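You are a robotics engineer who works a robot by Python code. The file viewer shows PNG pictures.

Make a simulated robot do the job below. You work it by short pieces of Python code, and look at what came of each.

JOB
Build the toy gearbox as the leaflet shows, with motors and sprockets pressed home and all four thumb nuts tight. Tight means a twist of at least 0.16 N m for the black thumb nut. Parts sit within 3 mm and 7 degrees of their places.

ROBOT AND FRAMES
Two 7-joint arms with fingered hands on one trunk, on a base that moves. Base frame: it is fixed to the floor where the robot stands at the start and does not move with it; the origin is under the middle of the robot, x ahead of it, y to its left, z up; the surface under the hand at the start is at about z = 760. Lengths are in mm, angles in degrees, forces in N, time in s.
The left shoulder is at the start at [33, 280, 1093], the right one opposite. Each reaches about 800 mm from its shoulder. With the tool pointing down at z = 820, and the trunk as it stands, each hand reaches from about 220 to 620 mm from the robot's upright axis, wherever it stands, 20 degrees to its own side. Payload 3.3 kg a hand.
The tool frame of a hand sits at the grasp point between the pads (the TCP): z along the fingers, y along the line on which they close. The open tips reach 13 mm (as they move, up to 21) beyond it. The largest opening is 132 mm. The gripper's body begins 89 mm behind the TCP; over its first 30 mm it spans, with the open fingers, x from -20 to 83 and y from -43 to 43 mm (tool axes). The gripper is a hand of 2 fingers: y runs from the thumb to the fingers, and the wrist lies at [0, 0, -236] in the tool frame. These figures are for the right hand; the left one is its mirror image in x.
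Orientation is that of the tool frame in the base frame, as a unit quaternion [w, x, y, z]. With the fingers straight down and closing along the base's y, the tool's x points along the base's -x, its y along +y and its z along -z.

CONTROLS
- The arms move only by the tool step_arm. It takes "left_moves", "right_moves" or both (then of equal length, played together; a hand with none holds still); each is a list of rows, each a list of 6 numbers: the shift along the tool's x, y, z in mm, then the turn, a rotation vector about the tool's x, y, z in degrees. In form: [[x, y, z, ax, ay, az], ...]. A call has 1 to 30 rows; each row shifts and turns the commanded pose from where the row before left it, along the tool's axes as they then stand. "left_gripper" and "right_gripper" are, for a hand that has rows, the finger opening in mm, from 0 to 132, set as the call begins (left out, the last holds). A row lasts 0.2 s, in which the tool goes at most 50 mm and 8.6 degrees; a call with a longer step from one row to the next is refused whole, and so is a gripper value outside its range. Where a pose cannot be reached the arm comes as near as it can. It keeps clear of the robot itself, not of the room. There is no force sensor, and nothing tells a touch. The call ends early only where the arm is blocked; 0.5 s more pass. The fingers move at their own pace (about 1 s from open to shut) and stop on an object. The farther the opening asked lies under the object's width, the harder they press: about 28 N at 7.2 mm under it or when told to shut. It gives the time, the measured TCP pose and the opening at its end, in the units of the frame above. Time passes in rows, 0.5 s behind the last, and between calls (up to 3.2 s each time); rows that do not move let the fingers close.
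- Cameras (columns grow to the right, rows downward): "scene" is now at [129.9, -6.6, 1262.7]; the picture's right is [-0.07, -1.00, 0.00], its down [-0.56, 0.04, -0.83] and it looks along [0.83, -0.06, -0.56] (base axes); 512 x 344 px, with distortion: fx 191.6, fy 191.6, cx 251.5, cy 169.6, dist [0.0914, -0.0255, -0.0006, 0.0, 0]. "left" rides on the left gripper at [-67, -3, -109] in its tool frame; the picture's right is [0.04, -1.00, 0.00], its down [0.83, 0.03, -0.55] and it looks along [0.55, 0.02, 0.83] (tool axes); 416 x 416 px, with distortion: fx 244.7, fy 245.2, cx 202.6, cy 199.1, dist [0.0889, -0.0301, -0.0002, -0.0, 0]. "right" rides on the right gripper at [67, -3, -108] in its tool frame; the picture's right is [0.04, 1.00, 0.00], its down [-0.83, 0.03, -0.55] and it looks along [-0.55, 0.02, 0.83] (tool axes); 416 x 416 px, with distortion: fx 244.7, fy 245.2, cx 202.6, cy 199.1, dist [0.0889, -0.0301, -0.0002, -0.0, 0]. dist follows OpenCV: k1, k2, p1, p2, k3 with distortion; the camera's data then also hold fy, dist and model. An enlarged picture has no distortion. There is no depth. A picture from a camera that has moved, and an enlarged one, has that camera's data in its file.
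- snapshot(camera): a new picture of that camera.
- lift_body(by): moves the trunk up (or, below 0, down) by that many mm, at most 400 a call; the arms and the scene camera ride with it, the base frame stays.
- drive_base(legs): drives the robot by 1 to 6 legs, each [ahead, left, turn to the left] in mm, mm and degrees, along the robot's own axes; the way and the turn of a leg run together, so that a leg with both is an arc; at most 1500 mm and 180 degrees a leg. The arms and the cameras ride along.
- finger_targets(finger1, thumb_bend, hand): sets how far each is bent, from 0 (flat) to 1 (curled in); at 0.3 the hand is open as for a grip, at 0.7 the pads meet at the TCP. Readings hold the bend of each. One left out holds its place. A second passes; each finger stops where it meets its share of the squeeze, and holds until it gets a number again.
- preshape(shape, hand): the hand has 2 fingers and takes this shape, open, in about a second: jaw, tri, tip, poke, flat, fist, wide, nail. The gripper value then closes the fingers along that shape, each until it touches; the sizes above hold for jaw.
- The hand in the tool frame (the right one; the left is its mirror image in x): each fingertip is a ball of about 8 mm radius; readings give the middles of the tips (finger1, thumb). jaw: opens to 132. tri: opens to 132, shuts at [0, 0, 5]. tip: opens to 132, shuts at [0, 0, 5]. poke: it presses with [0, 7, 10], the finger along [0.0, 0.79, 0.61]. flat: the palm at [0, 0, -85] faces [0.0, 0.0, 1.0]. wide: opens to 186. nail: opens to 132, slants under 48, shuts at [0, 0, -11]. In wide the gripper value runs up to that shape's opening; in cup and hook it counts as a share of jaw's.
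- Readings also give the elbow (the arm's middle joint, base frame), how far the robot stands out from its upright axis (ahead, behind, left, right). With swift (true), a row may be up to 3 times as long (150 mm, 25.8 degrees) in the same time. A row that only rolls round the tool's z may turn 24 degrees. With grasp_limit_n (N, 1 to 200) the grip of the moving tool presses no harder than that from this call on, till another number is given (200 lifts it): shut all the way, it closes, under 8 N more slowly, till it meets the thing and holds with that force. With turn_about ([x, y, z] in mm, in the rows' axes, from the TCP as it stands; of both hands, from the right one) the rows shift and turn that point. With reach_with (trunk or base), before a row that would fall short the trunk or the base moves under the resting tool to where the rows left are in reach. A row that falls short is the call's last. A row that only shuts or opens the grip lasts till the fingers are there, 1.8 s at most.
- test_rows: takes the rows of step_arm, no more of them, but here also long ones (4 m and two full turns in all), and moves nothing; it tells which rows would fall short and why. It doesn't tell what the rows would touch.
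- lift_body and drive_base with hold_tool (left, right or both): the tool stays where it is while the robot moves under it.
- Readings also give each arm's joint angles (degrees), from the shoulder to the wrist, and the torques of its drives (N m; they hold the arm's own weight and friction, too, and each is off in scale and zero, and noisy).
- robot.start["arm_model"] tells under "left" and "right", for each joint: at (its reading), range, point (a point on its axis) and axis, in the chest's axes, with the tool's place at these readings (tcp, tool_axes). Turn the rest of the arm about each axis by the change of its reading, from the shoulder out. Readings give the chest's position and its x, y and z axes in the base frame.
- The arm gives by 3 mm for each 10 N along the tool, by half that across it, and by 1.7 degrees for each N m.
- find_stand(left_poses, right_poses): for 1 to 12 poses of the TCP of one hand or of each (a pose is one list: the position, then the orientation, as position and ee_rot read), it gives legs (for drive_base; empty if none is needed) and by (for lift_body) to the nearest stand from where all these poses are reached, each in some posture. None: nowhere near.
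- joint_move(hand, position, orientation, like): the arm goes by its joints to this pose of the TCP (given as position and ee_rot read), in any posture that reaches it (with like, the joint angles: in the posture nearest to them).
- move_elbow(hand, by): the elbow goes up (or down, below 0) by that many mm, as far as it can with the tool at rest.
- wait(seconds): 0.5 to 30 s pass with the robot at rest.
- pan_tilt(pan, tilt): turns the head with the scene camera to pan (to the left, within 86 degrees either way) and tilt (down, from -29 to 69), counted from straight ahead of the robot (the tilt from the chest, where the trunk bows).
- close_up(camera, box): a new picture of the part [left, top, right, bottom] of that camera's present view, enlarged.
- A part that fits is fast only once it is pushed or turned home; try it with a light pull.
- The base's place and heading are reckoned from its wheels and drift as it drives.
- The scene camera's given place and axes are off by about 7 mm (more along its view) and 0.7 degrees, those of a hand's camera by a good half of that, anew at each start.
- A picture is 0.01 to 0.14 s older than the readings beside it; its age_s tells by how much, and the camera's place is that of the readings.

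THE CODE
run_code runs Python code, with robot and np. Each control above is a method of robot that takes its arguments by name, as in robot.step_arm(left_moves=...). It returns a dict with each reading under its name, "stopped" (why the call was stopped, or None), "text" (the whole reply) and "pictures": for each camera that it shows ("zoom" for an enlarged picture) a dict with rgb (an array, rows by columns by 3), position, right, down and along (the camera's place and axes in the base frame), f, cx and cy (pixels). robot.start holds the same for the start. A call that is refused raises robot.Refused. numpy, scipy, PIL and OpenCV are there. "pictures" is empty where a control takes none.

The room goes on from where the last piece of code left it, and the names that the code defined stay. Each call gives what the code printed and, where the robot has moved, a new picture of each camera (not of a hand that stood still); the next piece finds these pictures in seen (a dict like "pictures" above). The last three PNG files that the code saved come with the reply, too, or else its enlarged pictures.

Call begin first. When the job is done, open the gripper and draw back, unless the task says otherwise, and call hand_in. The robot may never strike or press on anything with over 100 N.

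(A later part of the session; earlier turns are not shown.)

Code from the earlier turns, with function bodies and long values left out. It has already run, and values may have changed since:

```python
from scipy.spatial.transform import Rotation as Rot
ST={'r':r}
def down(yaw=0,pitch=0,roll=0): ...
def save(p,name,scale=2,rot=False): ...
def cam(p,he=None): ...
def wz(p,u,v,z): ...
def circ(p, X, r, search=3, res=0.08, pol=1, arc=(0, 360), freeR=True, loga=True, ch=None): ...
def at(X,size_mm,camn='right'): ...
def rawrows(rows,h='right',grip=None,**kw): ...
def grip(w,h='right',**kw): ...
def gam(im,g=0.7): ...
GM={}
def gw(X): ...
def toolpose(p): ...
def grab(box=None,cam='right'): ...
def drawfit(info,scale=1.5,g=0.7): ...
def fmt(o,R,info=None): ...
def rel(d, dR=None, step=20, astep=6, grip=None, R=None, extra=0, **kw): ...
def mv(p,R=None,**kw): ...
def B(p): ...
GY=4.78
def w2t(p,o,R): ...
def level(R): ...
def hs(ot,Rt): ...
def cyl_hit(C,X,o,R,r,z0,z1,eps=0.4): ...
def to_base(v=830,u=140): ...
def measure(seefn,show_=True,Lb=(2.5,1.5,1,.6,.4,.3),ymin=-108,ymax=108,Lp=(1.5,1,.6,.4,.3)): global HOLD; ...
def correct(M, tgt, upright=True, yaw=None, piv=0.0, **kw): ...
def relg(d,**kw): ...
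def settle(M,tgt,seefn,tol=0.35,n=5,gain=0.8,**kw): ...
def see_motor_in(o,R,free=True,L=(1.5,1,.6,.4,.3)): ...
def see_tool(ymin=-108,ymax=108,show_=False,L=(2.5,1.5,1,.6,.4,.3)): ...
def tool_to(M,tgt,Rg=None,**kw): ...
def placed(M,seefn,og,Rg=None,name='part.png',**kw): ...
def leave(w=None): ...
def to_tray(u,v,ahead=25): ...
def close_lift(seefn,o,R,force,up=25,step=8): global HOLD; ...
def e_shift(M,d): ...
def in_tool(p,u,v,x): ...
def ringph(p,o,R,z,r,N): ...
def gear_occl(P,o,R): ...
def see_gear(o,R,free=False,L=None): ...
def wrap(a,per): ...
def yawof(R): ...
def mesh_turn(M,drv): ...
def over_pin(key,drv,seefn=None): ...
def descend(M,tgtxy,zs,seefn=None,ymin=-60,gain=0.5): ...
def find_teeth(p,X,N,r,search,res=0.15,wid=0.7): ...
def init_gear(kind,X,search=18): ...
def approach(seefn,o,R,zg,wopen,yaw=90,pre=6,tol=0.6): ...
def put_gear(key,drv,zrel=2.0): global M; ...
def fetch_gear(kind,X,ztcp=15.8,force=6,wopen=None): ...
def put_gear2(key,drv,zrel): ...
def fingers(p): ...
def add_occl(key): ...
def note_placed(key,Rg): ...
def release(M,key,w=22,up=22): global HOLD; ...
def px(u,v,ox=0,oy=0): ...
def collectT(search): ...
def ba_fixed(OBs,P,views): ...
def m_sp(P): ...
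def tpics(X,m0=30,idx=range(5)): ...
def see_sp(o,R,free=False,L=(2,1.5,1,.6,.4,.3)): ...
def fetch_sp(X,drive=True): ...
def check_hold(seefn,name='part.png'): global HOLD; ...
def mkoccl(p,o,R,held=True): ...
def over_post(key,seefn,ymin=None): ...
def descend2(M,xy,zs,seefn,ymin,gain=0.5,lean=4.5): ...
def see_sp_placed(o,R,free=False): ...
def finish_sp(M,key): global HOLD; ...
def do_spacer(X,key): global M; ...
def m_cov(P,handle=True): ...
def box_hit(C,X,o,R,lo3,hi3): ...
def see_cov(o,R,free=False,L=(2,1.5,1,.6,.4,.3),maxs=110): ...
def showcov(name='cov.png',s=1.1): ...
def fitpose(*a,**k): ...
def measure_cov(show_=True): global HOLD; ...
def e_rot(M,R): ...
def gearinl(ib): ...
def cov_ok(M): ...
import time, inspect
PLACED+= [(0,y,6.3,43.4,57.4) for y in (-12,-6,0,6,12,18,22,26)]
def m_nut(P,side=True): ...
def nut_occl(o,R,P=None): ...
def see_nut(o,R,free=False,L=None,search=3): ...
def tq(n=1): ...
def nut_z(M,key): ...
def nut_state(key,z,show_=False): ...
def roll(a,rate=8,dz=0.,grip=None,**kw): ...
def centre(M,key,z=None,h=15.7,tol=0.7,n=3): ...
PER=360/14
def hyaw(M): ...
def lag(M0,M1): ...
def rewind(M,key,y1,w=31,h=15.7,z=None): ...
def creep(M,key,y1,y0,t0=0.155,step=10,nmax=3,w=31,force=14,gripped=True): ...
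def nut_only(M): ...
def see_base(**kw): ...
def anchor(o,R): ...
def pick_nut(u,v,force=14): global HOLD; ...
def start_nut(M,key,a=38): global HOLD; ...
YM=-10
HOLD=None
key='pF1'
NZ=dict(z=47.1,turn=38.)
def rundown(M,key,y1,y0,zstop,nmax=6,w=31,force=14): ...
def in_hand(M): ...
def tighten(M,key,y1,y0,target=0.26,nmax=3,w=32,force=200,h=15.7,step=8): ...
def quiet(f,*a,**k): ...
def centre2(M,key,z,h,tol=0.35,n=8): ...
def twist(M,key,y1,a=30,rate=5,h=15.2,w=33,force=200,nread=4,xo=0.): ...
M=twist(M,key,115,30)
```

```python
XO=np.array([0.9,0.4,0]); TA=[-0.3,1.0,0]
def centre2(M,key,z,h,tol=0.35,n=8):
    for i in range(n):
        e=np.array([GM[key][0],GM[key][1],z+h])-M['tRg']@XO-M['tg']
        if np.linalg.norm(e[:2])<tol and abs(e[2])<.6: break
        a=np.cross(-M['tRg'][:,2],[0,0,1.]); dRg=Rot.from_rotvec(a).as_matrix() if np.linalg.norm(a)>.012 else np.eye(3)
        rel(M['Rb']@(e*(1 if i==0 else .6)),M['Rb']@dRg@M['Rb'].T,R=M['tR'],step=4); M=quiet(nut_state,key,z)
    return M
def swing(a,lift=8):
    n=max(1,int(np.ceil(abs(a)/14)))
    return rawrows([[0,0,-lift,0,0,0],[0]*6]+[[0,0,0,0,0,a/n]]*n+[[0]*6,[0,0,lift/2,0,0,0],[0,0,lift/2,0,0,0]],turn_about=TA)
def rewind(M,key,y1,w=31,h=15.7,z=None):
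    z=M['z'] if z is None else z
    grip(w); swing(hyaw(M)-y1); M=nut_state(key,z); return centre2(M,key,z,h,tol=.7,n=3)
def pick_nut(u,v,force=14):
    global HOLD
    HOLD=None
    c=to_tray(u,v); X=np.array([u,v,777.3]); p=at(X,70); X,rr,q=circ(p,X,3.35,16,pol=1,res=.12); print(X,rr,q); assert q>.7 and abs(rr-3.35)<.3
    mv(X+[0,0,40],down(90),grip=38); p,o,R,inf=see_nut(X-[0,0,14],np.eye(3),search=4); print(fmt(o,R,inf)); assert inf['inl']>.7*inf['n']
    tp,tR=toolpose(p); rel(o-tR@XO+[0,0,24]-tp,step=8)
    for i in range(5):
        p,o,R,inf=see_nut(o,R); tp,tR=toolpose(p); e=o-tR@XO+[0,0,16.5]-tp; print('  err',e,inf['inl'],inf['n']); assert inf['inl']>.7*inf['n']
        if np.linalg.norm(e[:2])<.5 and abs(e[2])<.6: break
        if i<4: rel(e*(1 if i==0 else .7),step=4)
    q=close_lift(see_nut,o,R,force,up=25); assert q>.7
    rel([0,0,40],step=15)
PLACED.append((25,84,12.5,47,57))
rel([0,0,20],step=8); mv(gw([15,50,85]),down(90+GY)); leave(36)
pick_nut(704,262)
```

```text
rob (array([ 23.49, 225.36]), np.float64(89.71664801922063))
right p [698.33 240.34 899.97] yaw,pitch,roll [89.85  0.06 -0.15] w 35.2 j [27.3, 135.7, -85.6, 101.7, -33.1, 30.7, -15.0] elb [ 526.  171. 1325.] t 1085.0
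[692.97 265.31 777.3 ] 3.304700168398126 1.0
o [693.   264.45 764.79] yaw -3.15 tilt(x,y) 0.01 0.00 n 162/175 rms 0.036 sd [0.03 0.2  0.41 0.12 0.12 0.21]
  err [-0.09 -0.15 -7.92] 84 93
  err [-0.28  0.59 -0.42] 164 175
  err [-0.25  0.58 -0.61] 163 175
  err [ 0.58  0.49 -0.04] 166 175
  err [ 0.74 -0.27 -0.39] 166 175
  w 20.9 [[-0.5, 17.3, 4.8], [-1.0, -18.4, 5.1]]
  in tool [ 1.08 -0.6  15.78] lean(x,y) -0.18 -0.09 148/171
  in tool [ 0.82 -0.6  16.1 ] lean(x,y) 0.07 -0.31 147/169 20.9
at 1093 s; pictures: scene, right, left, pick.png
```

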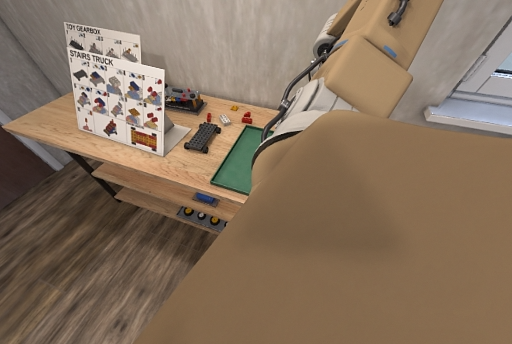

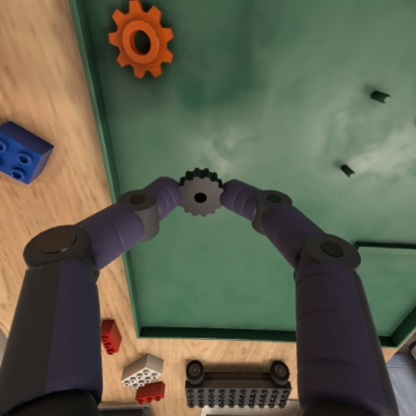

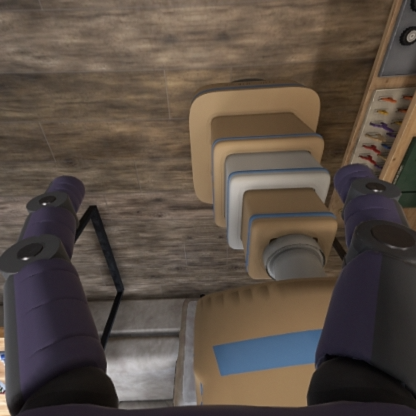

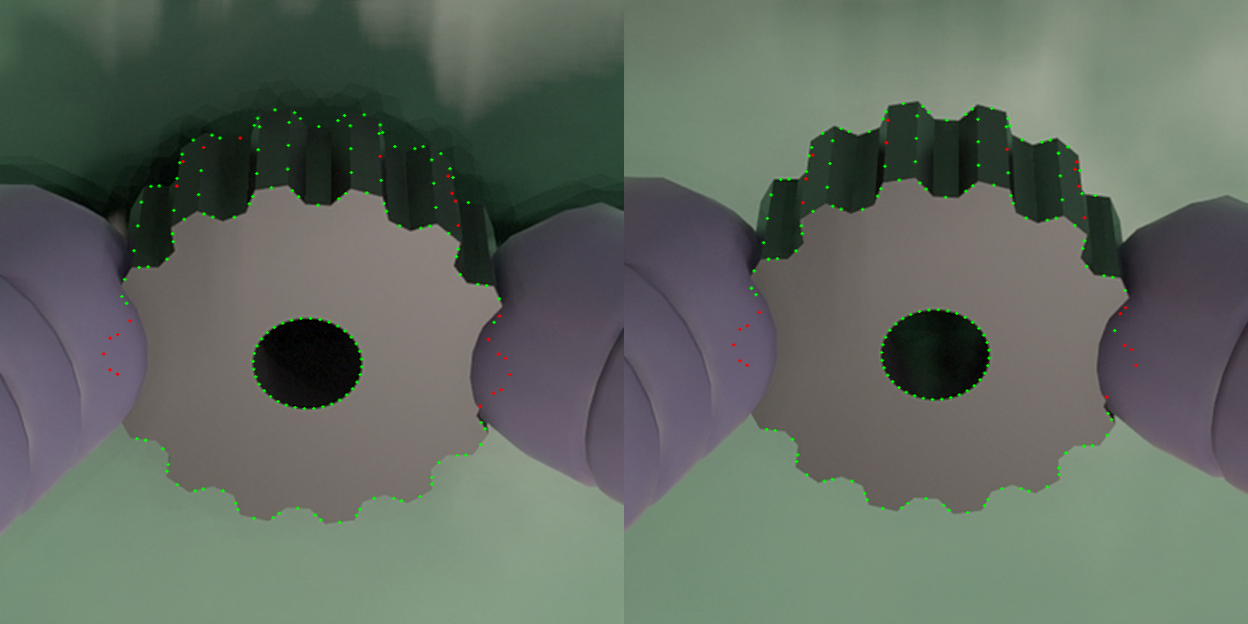

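```python
def start_nut(M,key,a=38):
    global HOLD
    xy=GM[key][:2]+[0,.45]
    for i in range(9):
        z0=M['og'][2]; e=xy-M['og'][:2]; 
        if z0<48.5: e=xy-(M['tg']+M['tRg']@H0_)[:2]
        else: H0_=HOLD[0].copy()
        relg([.55*e[0],.55*e[1],-1.6 if z0>48.3 else -1.1],step=2); M=measure(see_nut,ymin=YM,show_=False)
        assert np.degrees(np.linalg.norm(M['Rg'][:2,2]))<4
        if M['og'][2]<46.8 and H0_[2]-HOLD[0][2]>0.2: break
        assert H0_[2]-HOLD[0][2]<1.0,'stuck high'
    n=int(np.ceil(a/8)); ta=np.array([-1.2,.6,0])+[HOLD[0][0],HOLD[0][1],0]
    r=rawrows([[0,0,a/360/n,0,0,a/n]]*n,turn_about=[float(x) for x in ta]); M=measure(see_nut,ymin=YM); print('   tq',tq(2),nut_z(M,key))
    return M
to_base(780); check_hold(see_nut,None); assert abs(HOLD[0][0])<2.5
key='pF0'; YM=-110
M=over_post(key,see_nut)
assert np.linalg.norm(M['og'][:2]-GM[key][:2])<.9
M=start_nut(M,key,85)
```

```text
rob (array([131.22, 763.95]), np.float64(90.61664801922063))
o [813.   894.59 789.65] yaw 5.11 tilt(x,y) 0.06 0.11 n 721/1435 rms 0.079 sd [0.06 0.07 0.12 0.03 0.04 0.03]
anchor shift [-7.5   0.89  0.55] 0.33
(array([137.98, 767.05]), np.float64(90.28214597418608))
right p [817.05 786.29 898.12] yaw,pitch,roll [90.34  0.13  0.32] w 20.9 j [27.2, 135.3, -87.1, 100.6, -32.3, 31.5, -15.8] elb [ 646.  723. 1325.] t 1098.9
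  in tool [ 0.93 -0.64 16.06] lean(x,y) -0.28 -0.16 144/169 20.9
part [ 25.43 -83.41  69.27] lean [0.09 0.26] yaw -0.9 | tcp [ 24.74 -82.48  85.31] | hold [ 0.91 -0.68 16.05] | fit 547/1022 150/169 db [1.   1.62 1.03] w 20.8
part [ 24.49 -84.35  61.22] lean [-0.04  0.24] yaw -0.9 | tcp [ 23.77 -83.43  77.27] | hold [ 0.92 -0.67 16.04] | fit 436/674 150/169 db [ 1.3   1.45 -1.04] w 20.8
part [ 25.01 -84.52  54.35] lean [-0.13  0.23] yaw -1.0 | tcp [ 24.27 -83.6   70.4 ] | hold [ 0.92 -0.67 16.05] | fit 568/1120 148/169 db [ 1.64  0.81 -0.39] w 20.8
part [ 25.6  -84.47  53.61] lean [-0.07  0.26] yaw -0.9 | tcp [ 24.87 -83.54  69.65] | hold [ 0.91 -0.67 16.05] | fit 450/715 150/169 db [ 0.45 -0.29 -1.35] w 20.8
part [ 24.65 -83.67  53.  ] lean [-0.11  0.19] yaw -0.9 | tcp [ 23.91 -82.76  69.05] | hold [ 0.91 -0.68 16.05] | fit 570/1121 149/169 db [1.71 0.98 0.45] w 20.8
part [ 25.01 -83.29  52.01] lean [-0.6   0.12] yaw -0.9 | tcp [ 24.47 -82.4   68.14] | hold [ 0.89 -0.48 16.13] | fit 437/726 146/169 db [ 0.1  -0.63 -0.57] w 20.6
part [ 25.18 -83.87  49.88] lean [-0.55  0.08] yaw -0.9 | tcp [ 24.65 -83.02  66.08] | hold [ 0.86 -0.46 16.2 ] | fit 596/1128 142/169 db [1.71 0.97 0.33] w 20.6
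part [ 25.33 -83.21  48.26] lean [-0.56  0.6 ] yaw -0.9 | tcp [ 24.84 -82.2   64.37] | hold [ 1.   -0.44 16.12] | fit 447/720 138/168 db [ 1.18 -0.28 -0.23] w 20.4
part [ 25.12 -83.51  47.77] lean [-0.7  -1.34] yaw -0.8 | tcp [ 24.85 -82.97  63.91] | hold [ 0.55 -0.2  16.14] | fit 604/1162 142/167 db [1.13 0.19 0.75] w 20.6
part [ 24.89 -83.33  46.55] lean [-0.11  0.1 ] yaw -0.9 | tcp [ 24.84 -82.45  62.42] | hold [ 0.88 -0.02 15.87] | fit 481/763 141/170 db [0.24 0.9  0.32] w 20.6
part [ 25.47 -83.97  46.37] lean [-0.09  0.08] yaw -84.3 | tcp [ 26.01 -83.84  62.53] | hold [ 0.56 -0.07 16.16] | fit 289/460 142/166 db [ 0.81  2.18 -0.27] w 20.6
   tq [-2.56  9.72  3.05 -0.82 -0.4  -0.16  0.07] (np.float64(47.04820582904068), array([ 0.  , -0.01]))
at 1109 s; pictures: scene, right, left, part.png
```

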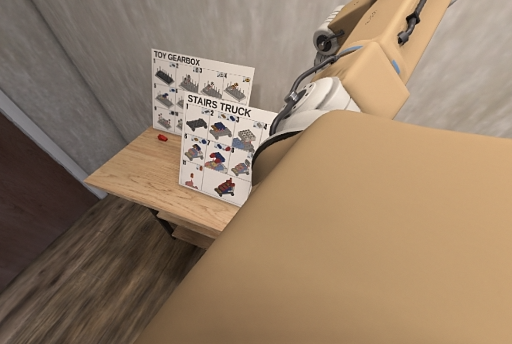

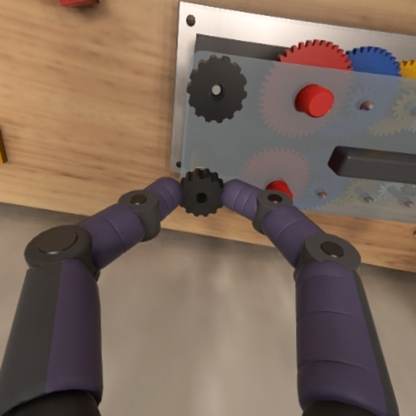

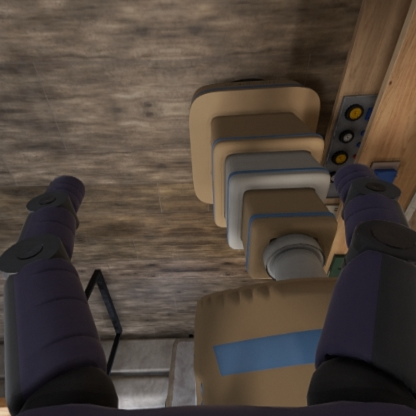

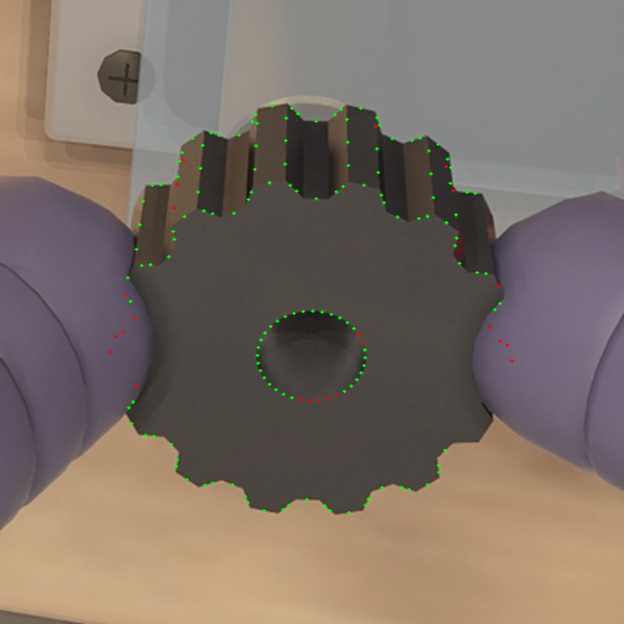

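```python
grip(32); HOLD=None; M=nut_state(key,47.05)
NZ=dict(z=47.05,turn=84.)
M=rundown(M,key,165,0,43.6,nmax=4,w=32)
```

```text
nut z 46.89 (raw 46.44, lat [-0.    0.02]) ph 18.56 | tcp [ 0.97 -0.36 15.74] hy -174.9 | 166/175 base 723/1153 w 30.3
== stroke 165 lag 2.4 t7 0.11 seen 47.15 46.61 z 46.62 total 246 off [-0.06  0.23] [ 0.79 -0.49] tq [0.57, -0.79] None
== stroke 165 lag 5.6 t7 0.08 seen 46.68 46.02 z 46.16 total 406 off [-0.77  0.94] [ 0.89 -0.65] tq [-0.35, -0.53] None
HALT
at 1133 s; pictures: scene, right, part.png
```

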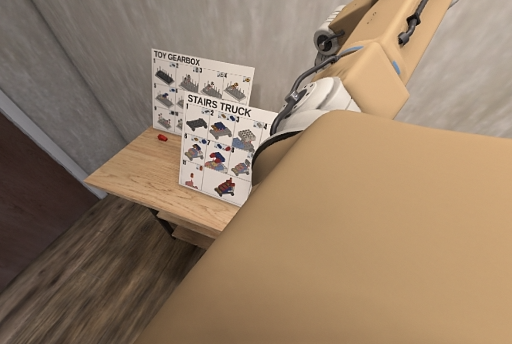

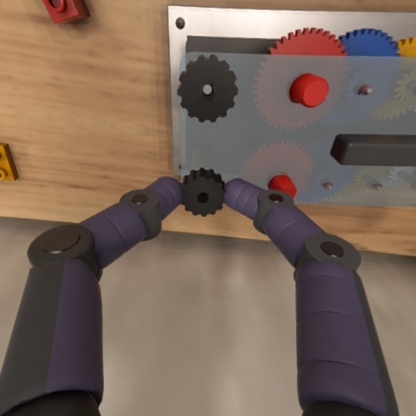

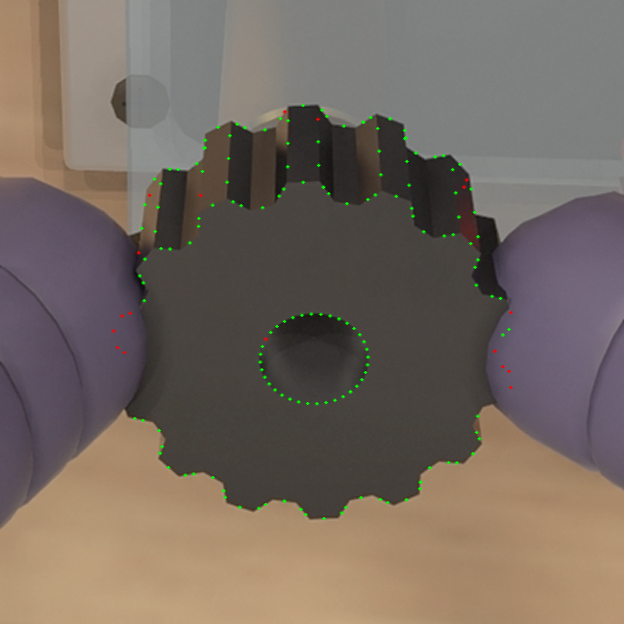

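```python
src=inspect.getsource(rundown).replace('abs(lg)>5','abs(lg)>9.5').replace('T7>0.27','T7>0.29'); exec(src)
M=rundown(M,key,165,0,43.45,nmax=7,w=32,force=16)
```

```text
== stroke 165 lag 1.2 t7 0.17 seen 46.27 45.62 z 45.71 total 570 off [-0.52  0.73] [ 0.17 -0.48] tq [0.78, -1.01] None
== stroke 165 lag -0.6 t7 0.19 seen 45.85 45.17 z 45.26 total 735 off [-1.49  1.19] [ 1.21 -0.44] tq [-0.43, -0.77] None
== stroke 165 lag 2.3 t7 0.13 seen 45.29 44.68 z 44.79 total 898 off [-0.67  1.24] [ 0.95 -0.7 ] tq [-0.19, -0.64] None
== stroke 165 lag 5.9 t7 0.20 seen 44.84 44.29 z 44.35 total 1057 off [-0.89  1.08] [ 1.22 -0.58] tq [-0.28, -0.66] None
== stroke 165 lag 3.6 t7 0.18 seen 44.36 43.82 z 43.89 total 1219 off [-0.59  0.53] [ 0.91 -0.34] tq [0.2, -0.8] None
== stroke 164 lag 2.5 t7 0.16 seen 43.95 43.31 z 43.43 total 1380 off [-0.51  1.03] [-0.04 -0.61] tq [0.35, -0.75] None
at 1201 s; pictures: scene, part.png
```

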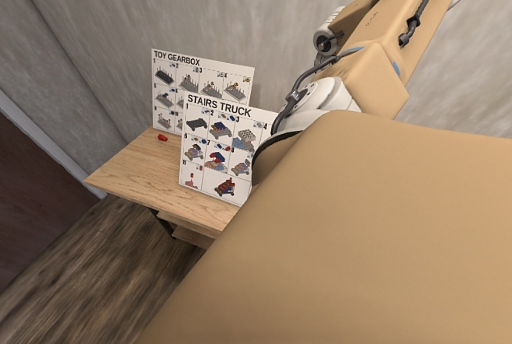

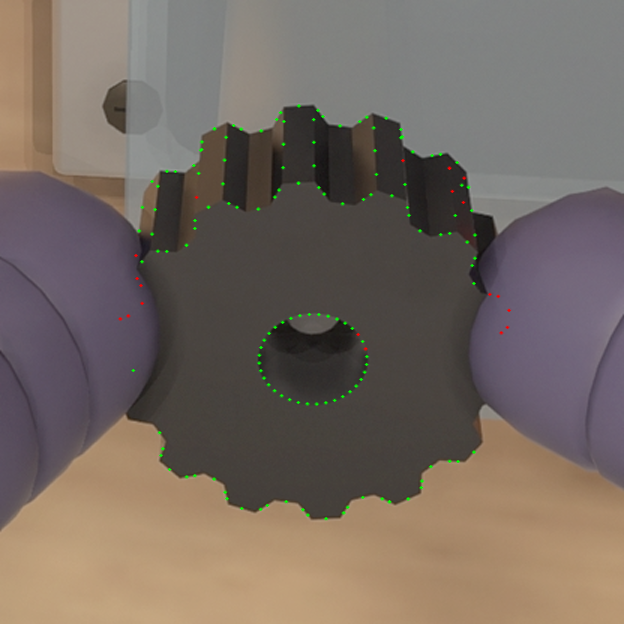

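```python
def twist(M,key,y1,a=30,rate=5,h=15.3,w=33,force=200,nread=4):
    z=NZ['z']
    if abs(hyaw(M)-y1)>3: swing(hyaw(M)-y1); M=quiet(nut_state,key,z)
    M0=centre2(M,key,z,h,tol=.45); z0=tq(3)
    rawrows([[0]*6]*2,'right',0,grasp_limit_n=force); a0,x0,ip=in_hand(M0); t0=tq(1); wd=ST['r']['right_grip_width']
    r=roll(a,rate,a/360); t1=r['right_joint torques']; t=tq(nread); a1,x1,ip=in_hand(M0); save(drawfit(ip,1.5)[0],'part.png',1)
    grip(w); M=quiet(nut_state,key,z); sl=(a1-a0+PER*.15)%PER-PER*.15
    turned=a-sl; turned+=(-(M['ny']-M0['ny'])-turned+PER/2)%PER-PER/2; NZ['turn']+=turned; NZ['z']=z-turned/360; M['twist']=t[6]-.145; M['turned']=turned
    print(f"hand {a} slip {sl:.1f} nut {turned:.1f} total {NZ['turn']:.0f} | zero {z0[6]:.3f} gripped {t0[6]:.2f} end {t1[6]:.2f} -> twist {t[6]-.145:.3f} | j5,6 {t0[4:6]} {t[4:6]} | in hand {x0} -> {x1} w {wd} z {M['z']:.2f} ph {M['ny']%PER:.1f}")
    return M
grip(33); M=nut_state(key,NZ['z'])
for i in range(5):
    M=twist(M,key,50,45 if i==0 or M['twist']<.13 else 30)
    if M['twist']>=.24: break
```

```text
nut z 43.33 (raw 42.82, lat [-0.    0.04]) ph 7.58 | tcp [ 1.58 -1.33 17.48] hy -178.5 | 168/178 base 710/1092 w 32.3
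hand 45 slip -0.2 nut 47.0 total 1427 | zero 0.160 gripped 0.14 end 0.18 -> twist 0.013 | j5,6 [0.05 0.18] [-0.93  0.36] | in hand [ 0.9   1.04 15.27] -> [ 0.43  1.33 15.16] w 20.2 z 43.16 ph 11.9
hand 45 slip 1.9 nut 43.4 total 1470 | zero 0.160 gripped 0.18 end 0.23 -> twist 0.077 | j5,6 [ 0.04 -0.01] [-0.39  0.2 ] | in hand [ 0.66  0.56 15.61] -> [ 0.17  0.48 15.44] w 22.7 z 43.08 ph 20.1
hand 45 slip 8.3 nut 36.0 total 1506 | zero 0.083 gripped 0.17 end 0.29 -> twist 0.177 | j5,6 [ 0.12 -0.32] [ 0.38 -0.87] | in hand [-0.14  0.48 15.09] -> [-1.08  0.14 15.04] w 20.8 z 42.98 ph 9.8
hand 30 slip 9.2 nut 19.7 total 1526 | zero 0.127 gripped 0.11 end 0.34 -> twist 0.210 | j5,6 [ 0.3  -0.33] [-0.25 -0.68] | in hand [-0.35  0.29 15.53] -> [ 0.37  0.7  15.29] w 22.4 z 43.02 ph 15.9
hand 30 slip 9.6 nut 18.8 total 1544 | zero 0.113 gripped 0.10 end 0.44 -> twist 0.270 | j5,6 [-0.03 -0.2 ] [-0.17 -0.57] | in hand [ 0.39  0.39 15.08] -> [ 0.4   0.59 14.87] w 21.5 z 42.98 ph 22.8
at 1254 s; pictures: scene, right, part.png
```

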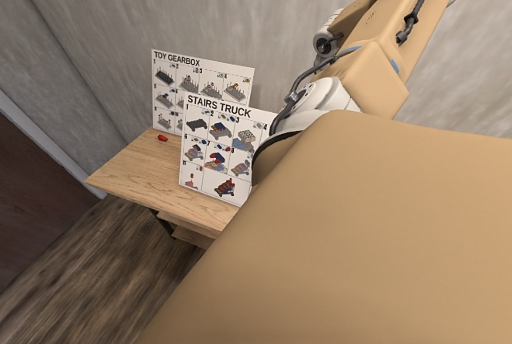

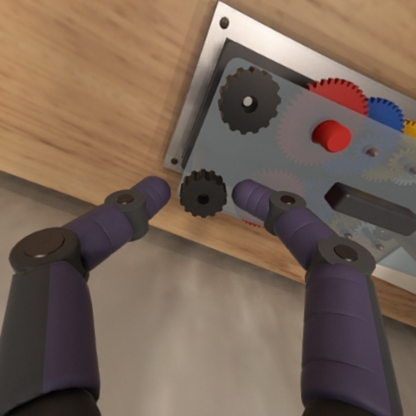

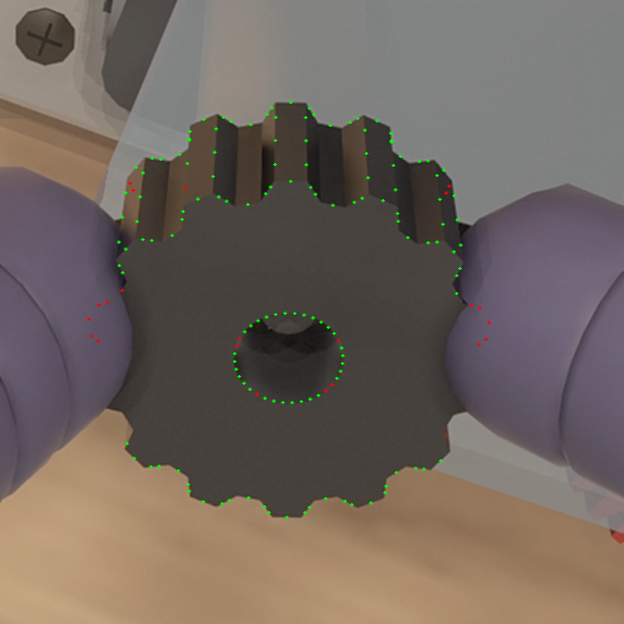

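```python
NUTS={'pF0':(M['ny']%PER,M['z'])}
PLACED.append((25,-84,12.5,47,57))
rel([0,0,25],step=8); leave(36)
pick_nut(655,124)
```

```text
rob (array([-17.61, 100.6 ]), np.float64(90.08214597418608))
right p [655.01 113.59 902.12] yaw,pitch,roll [89.98  0.09  0.21] w 35.1 j [31.2, 136.4, -86.0, 102.4, -37.2, 29.9, -17.3] elb [ 485.   37. 1325.] t 1263.9
[648.43 128.1  777.3 ] 3.268867130881065 1.0
o [647.19 129.24 764.35] yaw 6.19 tilt(x,y) 0.01 -0.00 n 166/174 rms 0.034 sd [0.04 0.21 0.43 0.12 0.12 0.22]
  err [-0.01  1.12 -8.93] 168 174
  err [-0.78  1.48  1.15] 164 175
  err [ 0.63 -0.38  0.15] 168 174
  err [ 0.48 -0.34 -0.  ] 166 174
  err [-0.41 -0.65  0.26] 167 174
  w 19.9 [[-0.3, 18.5, 5.0], [0.0, -16.8, 4.0]]
  in tool [ 1.67  0.29 15.27] lean(x,y) 0.10 -0.09 152/166
  in tool [ 1.49  0.55 15.49] lean(x,y) 0.24 -0.20 153/171 19.4
at 1273 s; pictures: scene, right, left, pick.png
```

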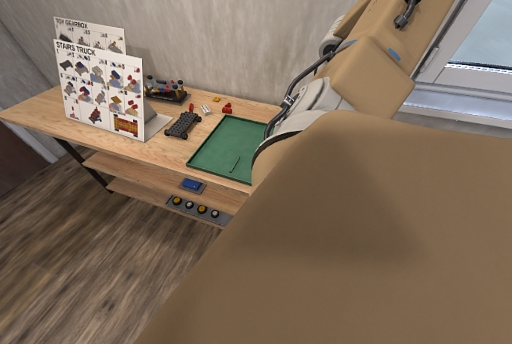

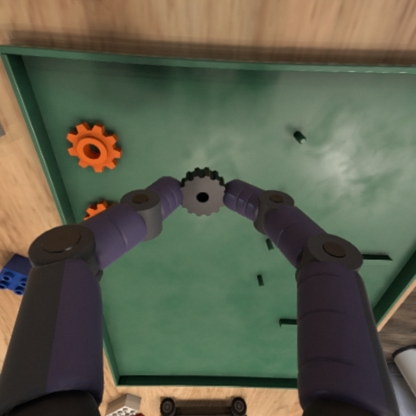

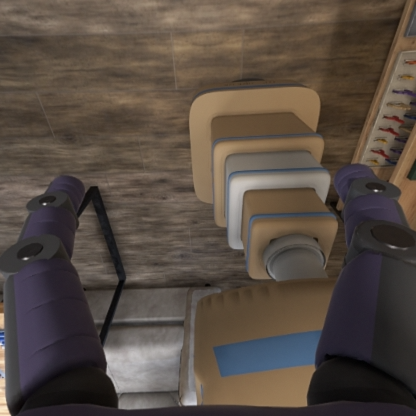

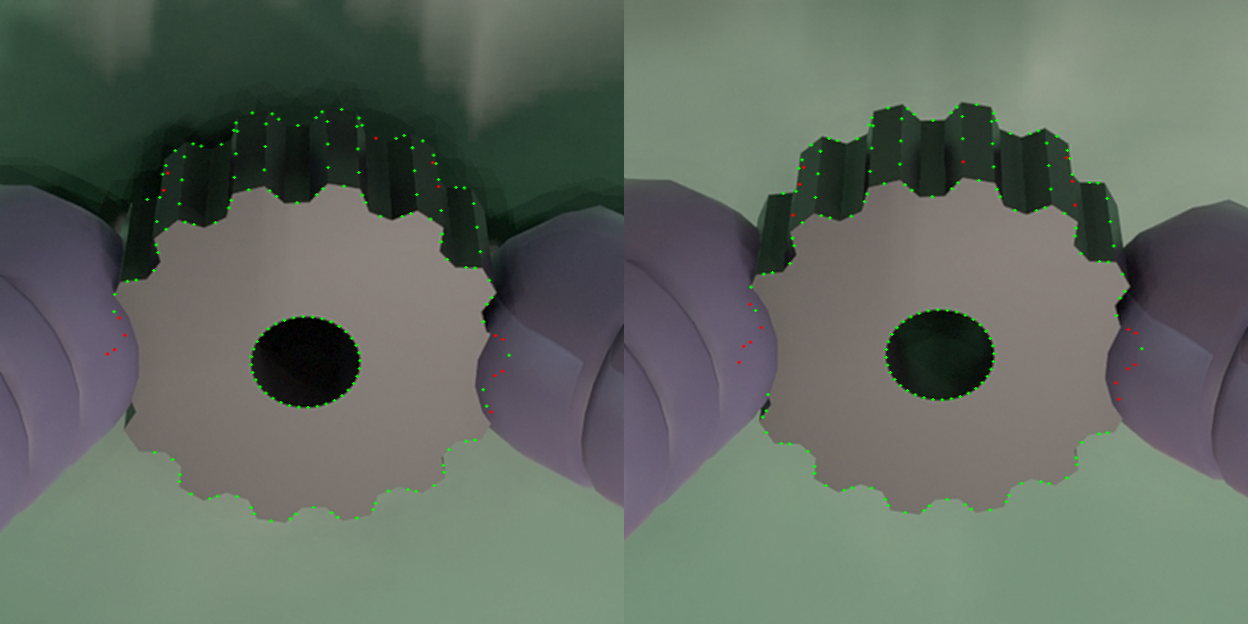

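```python
to_base(842); check_hold(see_nut,None); assert abs(HOLD[0][0])<2.7
key='pN1'; YM=-10
M=over_post(key,see_nut,ymin=-10)
c=grab(); save(gam(c['rgb']),'c.png',2.5)
```

```text
rob (array([149.07, 824.01]), np.float64(89.88214597418607))
o [819.99 895.26 790.26] yaw 5.14 tilt(x,y) 0.06 0.06 n 535/878 rms 0.074 sd [0.04 0.04 0.1  0.03 0.05 0.02]
anchor shift [-0.51  1.56  1.16] 0.36
(array([149.15, 826.68]), np.float64(89.5213728194798))
right p [821.91 835.78 897.67] yaw,pitch,roll [89.37  0.32 -0.13] w 19.4 j [30.4, 135.6, -85.7, 101.6, -36.3, 29.8, -16.7] elb [ 649.  759. 1322.] t 1280.4
  in tool [ 1.48  0.55 15.56] lean(x,y) 0.08 -0.16 153/170 19.4
part [-26.65  83.34  70.77] lean [-0.99 -0.04] yaw 4.1 | tcp [-26.03  84.77  86.15] | hold [ 1.48  0.61 15.37] | fit 264/395 153/169 db [-1.81 -0.36 -1.87] w 20.6
part [-24.47  82.89  60.46] lean [0.02 0.21] yaw 4.1 | tcp [-23.57  84.39  75.8 ] | hold [ 1.47  0.62 15.36] | fit 334/459 148/166 db [-0.35  0.23 -2.18] w 20.6
part [-24.45  84.33  54.36] lean [-0.05  0.24] yaw 4.1 | tcp [-23.57  85.86  69.68] | hold [ 1.49  0.63 15.34] | fit 347/481 145/166 db [-1.27  0.79 -0.66] w 20.6
part [-24.62  83.38  52.83] lean [-0.01  0.25] yaw 4.0 | tcp [-23.72  84.91  68.15] | hold [ 1.5   0.62 15.34] | fit 287/376 144/166 db [-0.16  0.05 -1.64] w 20.6
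part [-24.46  84.13  52.93] lean [-0.08  0.22] yaw 4.1 | tcp [-23.58  85.65  68.26] | hold [ 1.49  0.62 15.34] | fit 335/464 140/166 db [-1.62  0.3  -1.2 ] w 20.6
part [-25.32  84.61  53.19] lean [-0.01  0.25] yaw 4.1 | tcp [-24.43  86.14  68.51] | hold [ 1.5   0.63 15.34] | fit 328/490 148/167 db [-1.16 -0.38 -0.77] w 20.6
part [-25.26  84.64  53.21] lean [-0.03  0.22] yaw 4.1 | tcp [-24.37  86.16  68.54] | hold [ 1.49  0.63 15.35] | fit 344/470 150/169 db [-1.15 -0.49 -0.69] w 20.6
part [-24.92  84.39  53.55] lean [-0.01  0.23] yaw 4.0 | tcp [-24.03  85.91  68.89] | hold [ 1.48  0.63 15.35] | fit 324/471 147/166 db [-1.08 -0.4  -0.84] w 20.6
at 1286 s; pictures: scene, right, left, part.png, c.png
```

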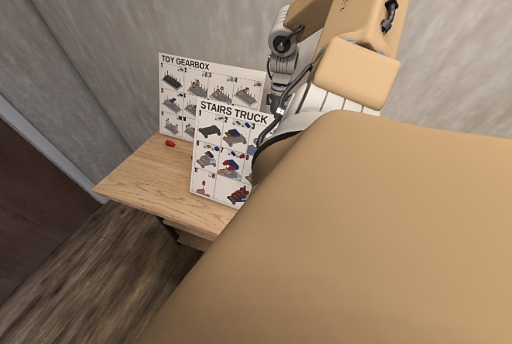

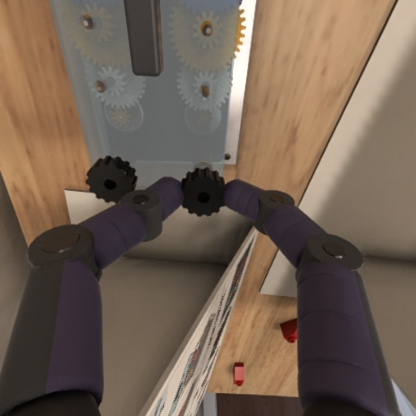

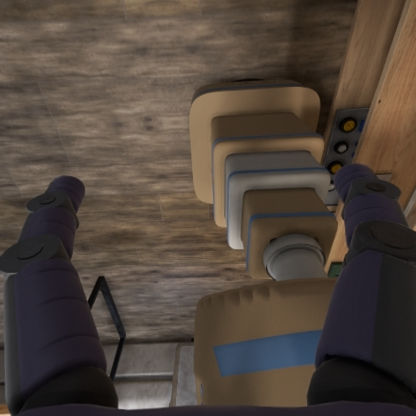

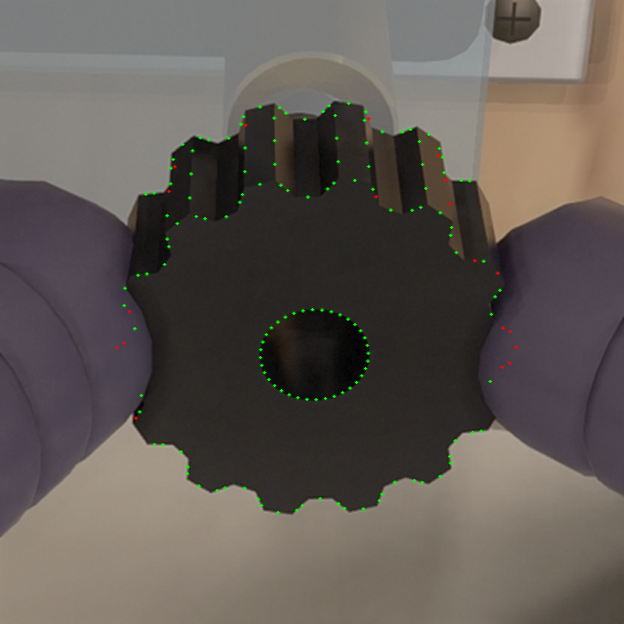

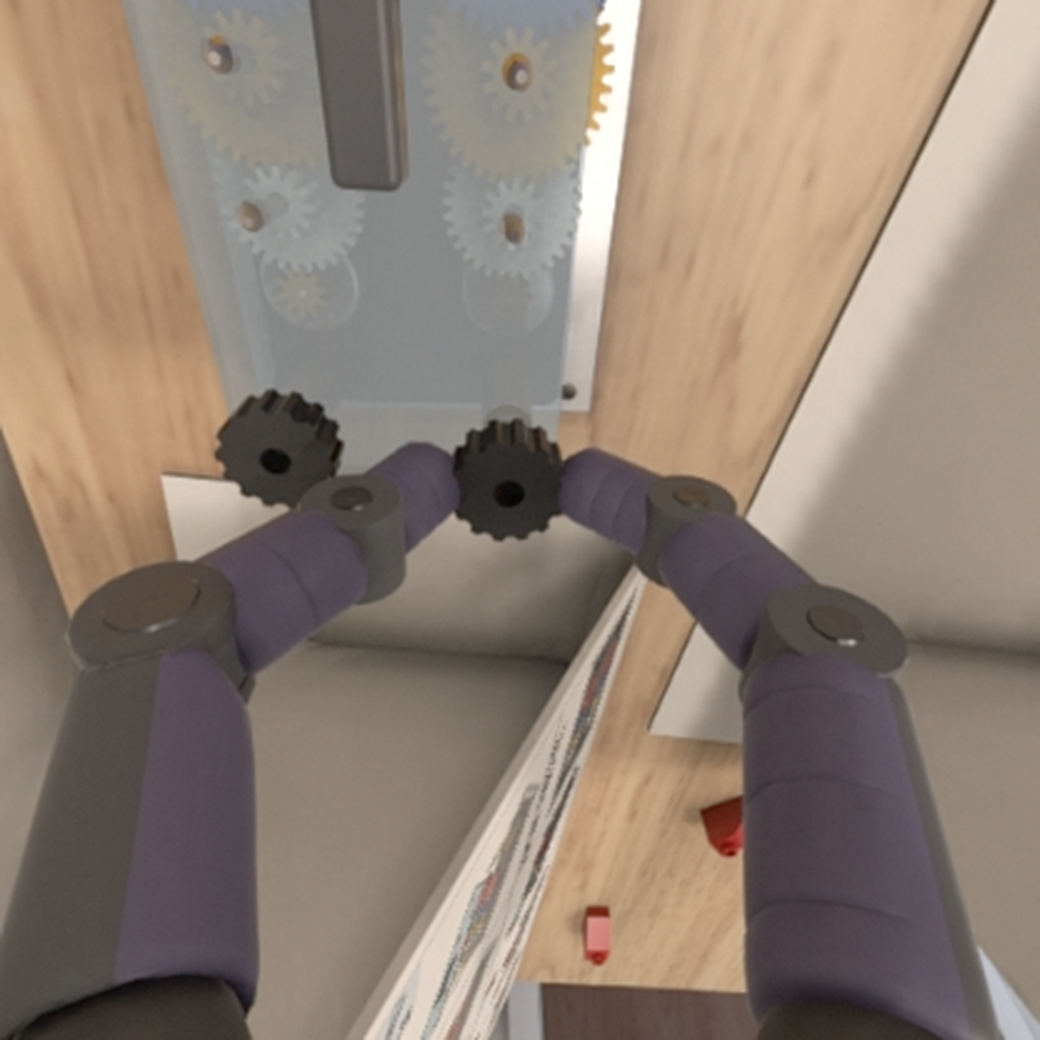

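```python
A_=wz(c,163/2.5,474/2.5,762); B_=wz(c,330/2.5,487/2.5,762); print(A_,B_)
E=[wz(c,640/2.5,568/2.5,762)]; print(E)
# leaflet's near edge: the image line, cut by the upright plane through the foot plate's edge
C,Rc=cam(c); n_=np.cross(B_-A_,[0,0,1.]); 
for u_,v_ in ((630,575),(490,785),(345,1035)):
    d=wz(c,u_/2.5,v_/2.5,762)-C; print(C+d*((A_-C)@n_)/(d@n_))
def room(key,yaw,w=35,lift=0):
    R=down(yaw+GY); tp=gw([GM[key][0],GM[key][1],59+lift]); pts=[]
    for s in (1,-1):
        t=np.array([0,s*(w/2+8),5]); k1=t+[0,s*13,-20]; k2=np.array([0,s*(abs(t[1])*0.6+34),-49.]); k3=np.array([0,s*35,-100.]); ex=np.array([1.,0,0])
        for a,b,r_ in [(t,k1,9.5),(k1-7*ex,k1+7*ex,9.5),(k1,k2,12.5),(k2-8*ex,k2+8*ex,12),(k2,k3,15)]:
            for f in np.linspace(0,1,8): pts.append(np.r_[tp+R@(a+f*(b-a)),r_])
    for x in (-22,83):
        for y in (-46,46):
            for z in np.linspace(-89,-160,6): pts.append(np.r_[tp+R@[x,y,z],0])
    pts=np.array(pts); e0=np.array([717,1040,762.]); e1=np.array([880,1040,1012.]); d=(e1-e0)/np.linalg.norm(e1-e0); q=pts[:,:3]-e0; al=np.clip(q@d,0,300)
    q=q-al[:,None]*d; q[:,1]=np.minimum(q[:,1],0); return (np.linalg.norm(q,axis=1)-pts[:,3]).min()
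for y in range(20,160,10): print(y,[round(min(room(k,y,35,l) for l in (0,8,12)),1) for k in ('pN1','pF1')])
M=start_nut(M,key,38)
```

```text
[ 905.95 1041.65  762.  ] [ 846.28 1040.91  762.  ]
[array([ 717.68, 1068.32,  762.  ])]
[ 736.33 1039.56  801.61]
[ 784.36 1040.15  879.22]
[ 808.1  1040.44  922.42]
20 [np.float64(17.5), np.float64(1.3)]
30 [np.float64(20.9), np.float64(3.8)]
40 [np.float64(25.7), np.float64(7.9)]
50 [np.float64(31.5), np.float64(13.6)]
60 [np.float64(37.8), np.float64(20.9)]
70 [np.float64(44.4), np.float64(29.1)]
80 [np.float64(47.0), np.float64(37.7)]
90 [np.float64(38.9), np.float64(34.9)]
100 [np.float64(31.8), np.float64(27.5)]
110 [np.float64(26.8), np.float64(21.4)]
120 [np.float64(19.5), np.float64(16.2)]
130 [np.float64(12.6), np.float64(12.5)]
140 [np.float64(7.8), np.float64(10.3)]
150 [np.float64(4.8), np.float64(9.5)]
part [-25.24  83.48  51.3 ] lean [-0.04  0.32] yaw 4.0 | tcp [-24.35  85.02  66.63] | hold [ 1.5   0.62 15.35] | fit 317/401 148/166 db [-0.6   0.33 -1.7 ] w 20.6
part [-24.8   83.86  49.62] lean [-0.11  0.22] yaw 4.1 | tcp [-23.93  85.36  64.97] | hold [ 1.47  0.62 15.37] | fit 327/466 147/166 db [-1.68  0.07 -1.8 ] w 20.6
part [-25.55  84.39  48.84] lean [-0.07  0.21] yaw 4.0 | tcp [-24.67  85.88  64.21] | hold [ 1.46  0.63 15.38] | fit 317/442 147/166 db [-1.49  1.69 -1.66] w 20.6
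part [-25.07  84.51  46.45] lean [0.1  0.04] yaw 4.0 | tcp [-24.18  85.89  61.9 ] | hold [ 1.35  0.62 15.47] | fit 352/503 148/169 db [-1.24 -0.02 -0.93] w 20.6
part [-25.07  84.49  46.5 ] lean [ 0.28 -0.  ] yaw 4.1 | tcp [-24.    85.83  61.59] | hold [ 1.32  0.82 15.11] | fit 329/456 152/172 db [-1.32 -0.04 -0.85] w 20.7
part [-24.76  84.38  46.41] lean [ 0.05 -0.03] yaw -32.8 | tcp [-22.93  85.    61.36] | hold [ 1.37  0.88 14.99] | fit 282/432 151/173 db [-0.58  0.62 -0.45] w 20.7
   tq [ 0.7  10.57  3.65 -0.79 -0.24 -0.45  0.17] (np.float64(47.115941495444005), array([-0.,  0.]))
at 1290 s; pictures: scene, right, part.png
```

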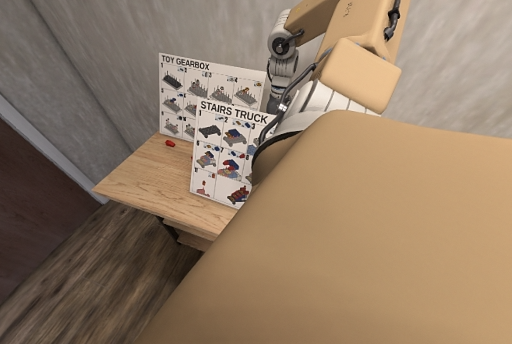

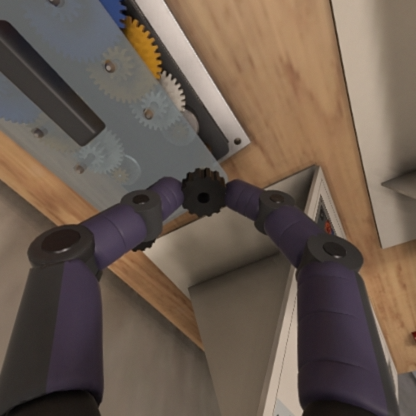

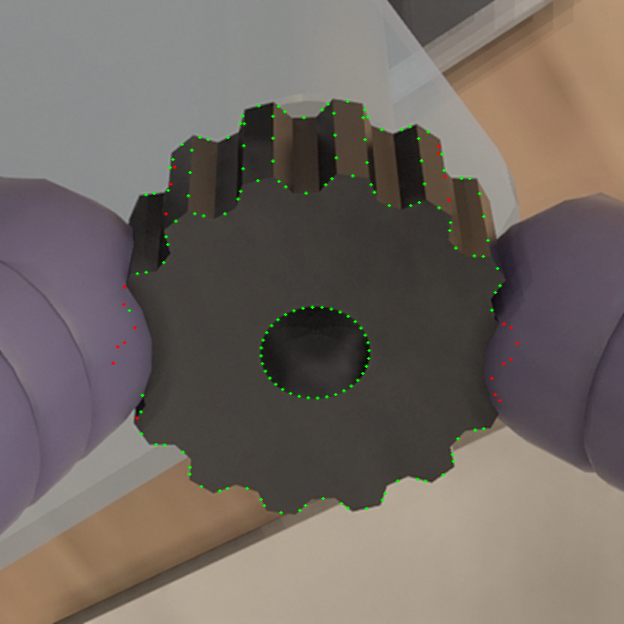

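```python
grip(32); HOLD=None; M=nut_state(key,47.1); M=centre2(M,key,47.1,15.9,tol=.8,n=2)
NZ=dict(z=47.15,turn=37.)
M=rundown(M,key,125,25,43.45,nmax=7,w=32,force=16)
```

```text
nut z 47.21 (raw 46.61, lat [-0.08  0.06]) ph 18.45 | tcp [ 1.77  0.91 14.02] hy -128.0 | 165/175 base 254/390 w 30.6
== stroke 100 lag 1.8 t7 0.15 seen 47.22 46.59 z 46.84 total 135 off [-0.53  1.44] [1.17 0.05] tq [-0.76, 0.1] None
== stroke 100 lag 1.0 t7 0.14 seen 46.94 46.54 z 46.58 total 235 off [0.13 0.36] [ 0.19 -0.98] tq [-0.41, -1.03] None
== stroke 100 lag 0.4 t7 0.15 seen 46.65 46.26 z 46.31 total 334 off [-0.45  1.07] [ 1.4 -0.4] tq [-0.46, -0.43] None
== stroke 100 lag 3.3 t7 0.10 seen 46.39 45.72 z 46.00 total 431 off [-0.54  1.32] [0.89 0.57] tq [-0.47, 0.0] None
== stroke 100 lag 2.5 t7 0.11 seen 46.01 45.49 z 45.70 total 528 off [-0.42  0.47] [ 0.34 -0.45] tq [0.15, -0.86] None
== stroke 100 lag 0.7 t7 0.15 seen 45.77 45.43 z 45.43 total 627 off [-0.07  1.46] [ 1.16 -0.18] tq [-0.6, -0.03] None
== stroke 100 lag 4.5 t7 0.17 seen 45.52 45.03 z 45.16 total 723 off [0.17 1.04] [1.29 0.54] tq [0.1, -0.45] None
at 1353 s; pictures: scene, right, part.png
```

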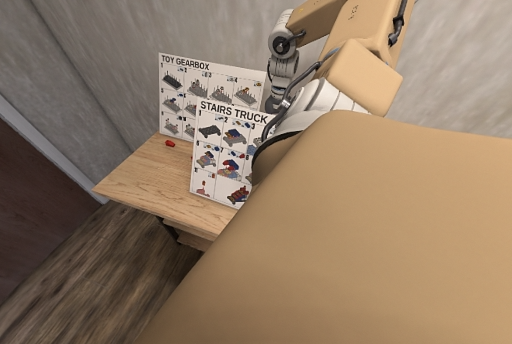

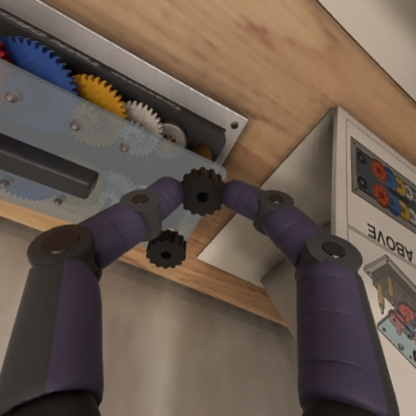

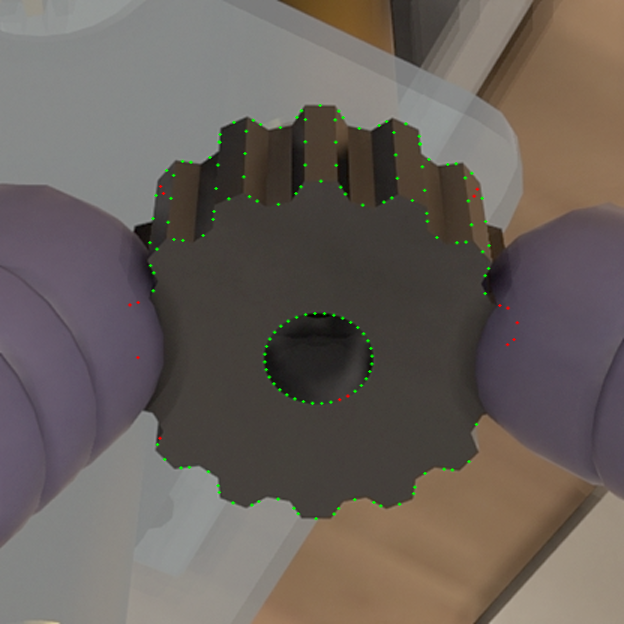

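```python
M=rundown(M,key,125,25,43.3,nmax=7,w=32,force=16); print(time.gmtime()[3:5])
```

```text
== stroke 100 lag -1.4 t7 0.14 seen 45.22 44.66 z 44.85 total 824 off [-0.31  1.58] [1.76 0.27] tq [-0.25, -0.56] None
== stroke 100 lag 1.8 t7 0.20 seen 44.84 44.42 z 44.56 total 922 off [-0.2  2. ] [1.33 1.03] tq [-0.09, 0.3] None
== stroke 100 lag 4.4 t7 0.06 seen 44.67 44.35 z 44.32 total 1018 off [-0.54  1.12] [0.8  0.01] tq [-0.39, -0.13] None
== stroke 100 lag -0.6 t7 0.19 seen 44.35 43.96 z 44.03 total 1119 off [-0.85  1.1 ] [1.35 0.47] tq [-0.86, -0.41] None
== stroke 100 lag 2.4 t7 0.23 seen 44.09 43.71 z 43.76 total 1216 off [0.2  1.21] [1.27 0.48] tq [-0.07, -0.45] None
== stroke 100 lag 1.6 t7 0.20 seen 43.82 43.35 z 43.47 total 1315 off [-0.15  0.07] [-0.14  0.25] tq [0.1, -0.73] None
== stroke 68 lag 0.5 t7 0.18 seen 43.58 43.36 z 43.31 total 1382 off [0.37 1.07] [1.18 0.25] tq [-0.03, -0.63] None
(4, 14)
at 1416 s; pictures: scene, right, part.png
```

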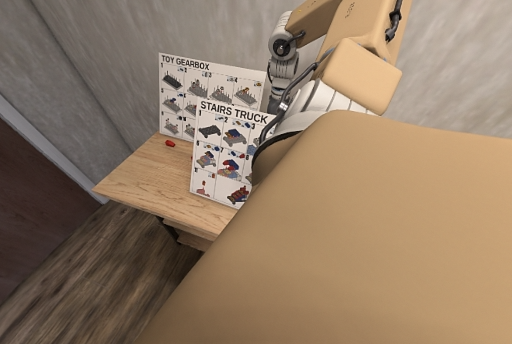

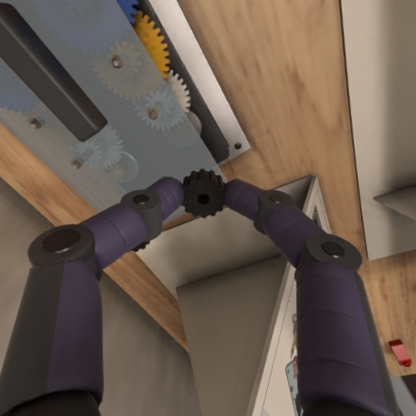

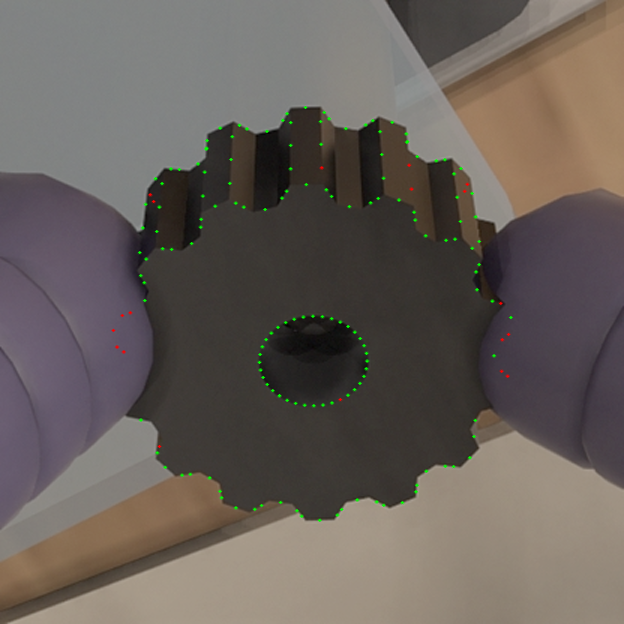

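```python
grip(33); M=nut_state(key,NZ['z'])
for i in range(6):
    M=twist(M,key,62,38 if i==0 or M['twist']<.15 else 30)
    if M['twist']>=.24: break
```

```text
nut z 43.36 (raw 42.65, lat [ 0.01 -0.  ]) ph 9.22 | tcp [ 1.79  0.06 15.22] hy -123.3 | 170/179 base 291/497 w 34.7
hand 38 slip 1.2 nut 36.2 total 1418 | zero 0.117 gripped 0.13 end 0.19 -> twist 0.028 | j5,6 [0.06 0.08] [-0.01  0.38] | in hand [ 0.43  0.47 15.2 ] -> [ 0.25  0.38 15.37] w 21.1 z 43.03 ph 24.5
hand 38 slip 1.1 nut 37.1 total 1456 | zero 0.187 gripped 0.12 end 0.24 -> twist 0.067 | j5,6 [-0.05 -0.12] [-0.63  0.25] | in hand [ 0.94  0.28 15.3 ] -> [ 0.58  0.34 15.22] w 21.4 z 43.18 ph 12.9
hand 38 slip 8.7 nut 28.1 total 1484 | zero 0.133 gripped 0.15 end 0.28 -> twist 0.130 | j5,6 [ 0.06 -0.38] [-0.64  0.14] | in hand [ 0.6  -0.29 15.72] -> [ 0.38 -0.07 15.53] w 22.5 z 43.03 ph 10.6
hand 38 slip 11.7 nut 25.2 total 1509 | zero 0.113 gripped 0.13 end 0.38 -> twist 0.185 | j5,6 [ 0.33 -0.21] [ 0.11 -0.69] | in hand [-0.14  0.59 14.83] -> [-0.81  0.29 14.51] w 20.1 z 42.99 ph 10.9
hand 30 slip 11.7 nut 17.6 total 1526 | zero 0.190 gripped 0.14 end 0.33 -> twist 0.208 | j5,6 [0.29 0.14] [ 0.59 -0.46] | in hand [-0.39  0.83 14.58] -> [-2.12  0.91 14.28] w 19.7 z 43.07 ph 18.9
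hand 30 slip 18.1 nut 10.2 total 1537 | zero 0.127 gripped 0.16 end 0.45 -> twist 0.265 | j5,6 [ 0.35 -0.29] [-0.4   0.17] | in hand [ 0.08  0.29 15.02] -> [ 0.48  0.13 14.95] w 22.1 z 43.15 ph 8.6
at 1475 s; pictures: scene, right, part.png
```

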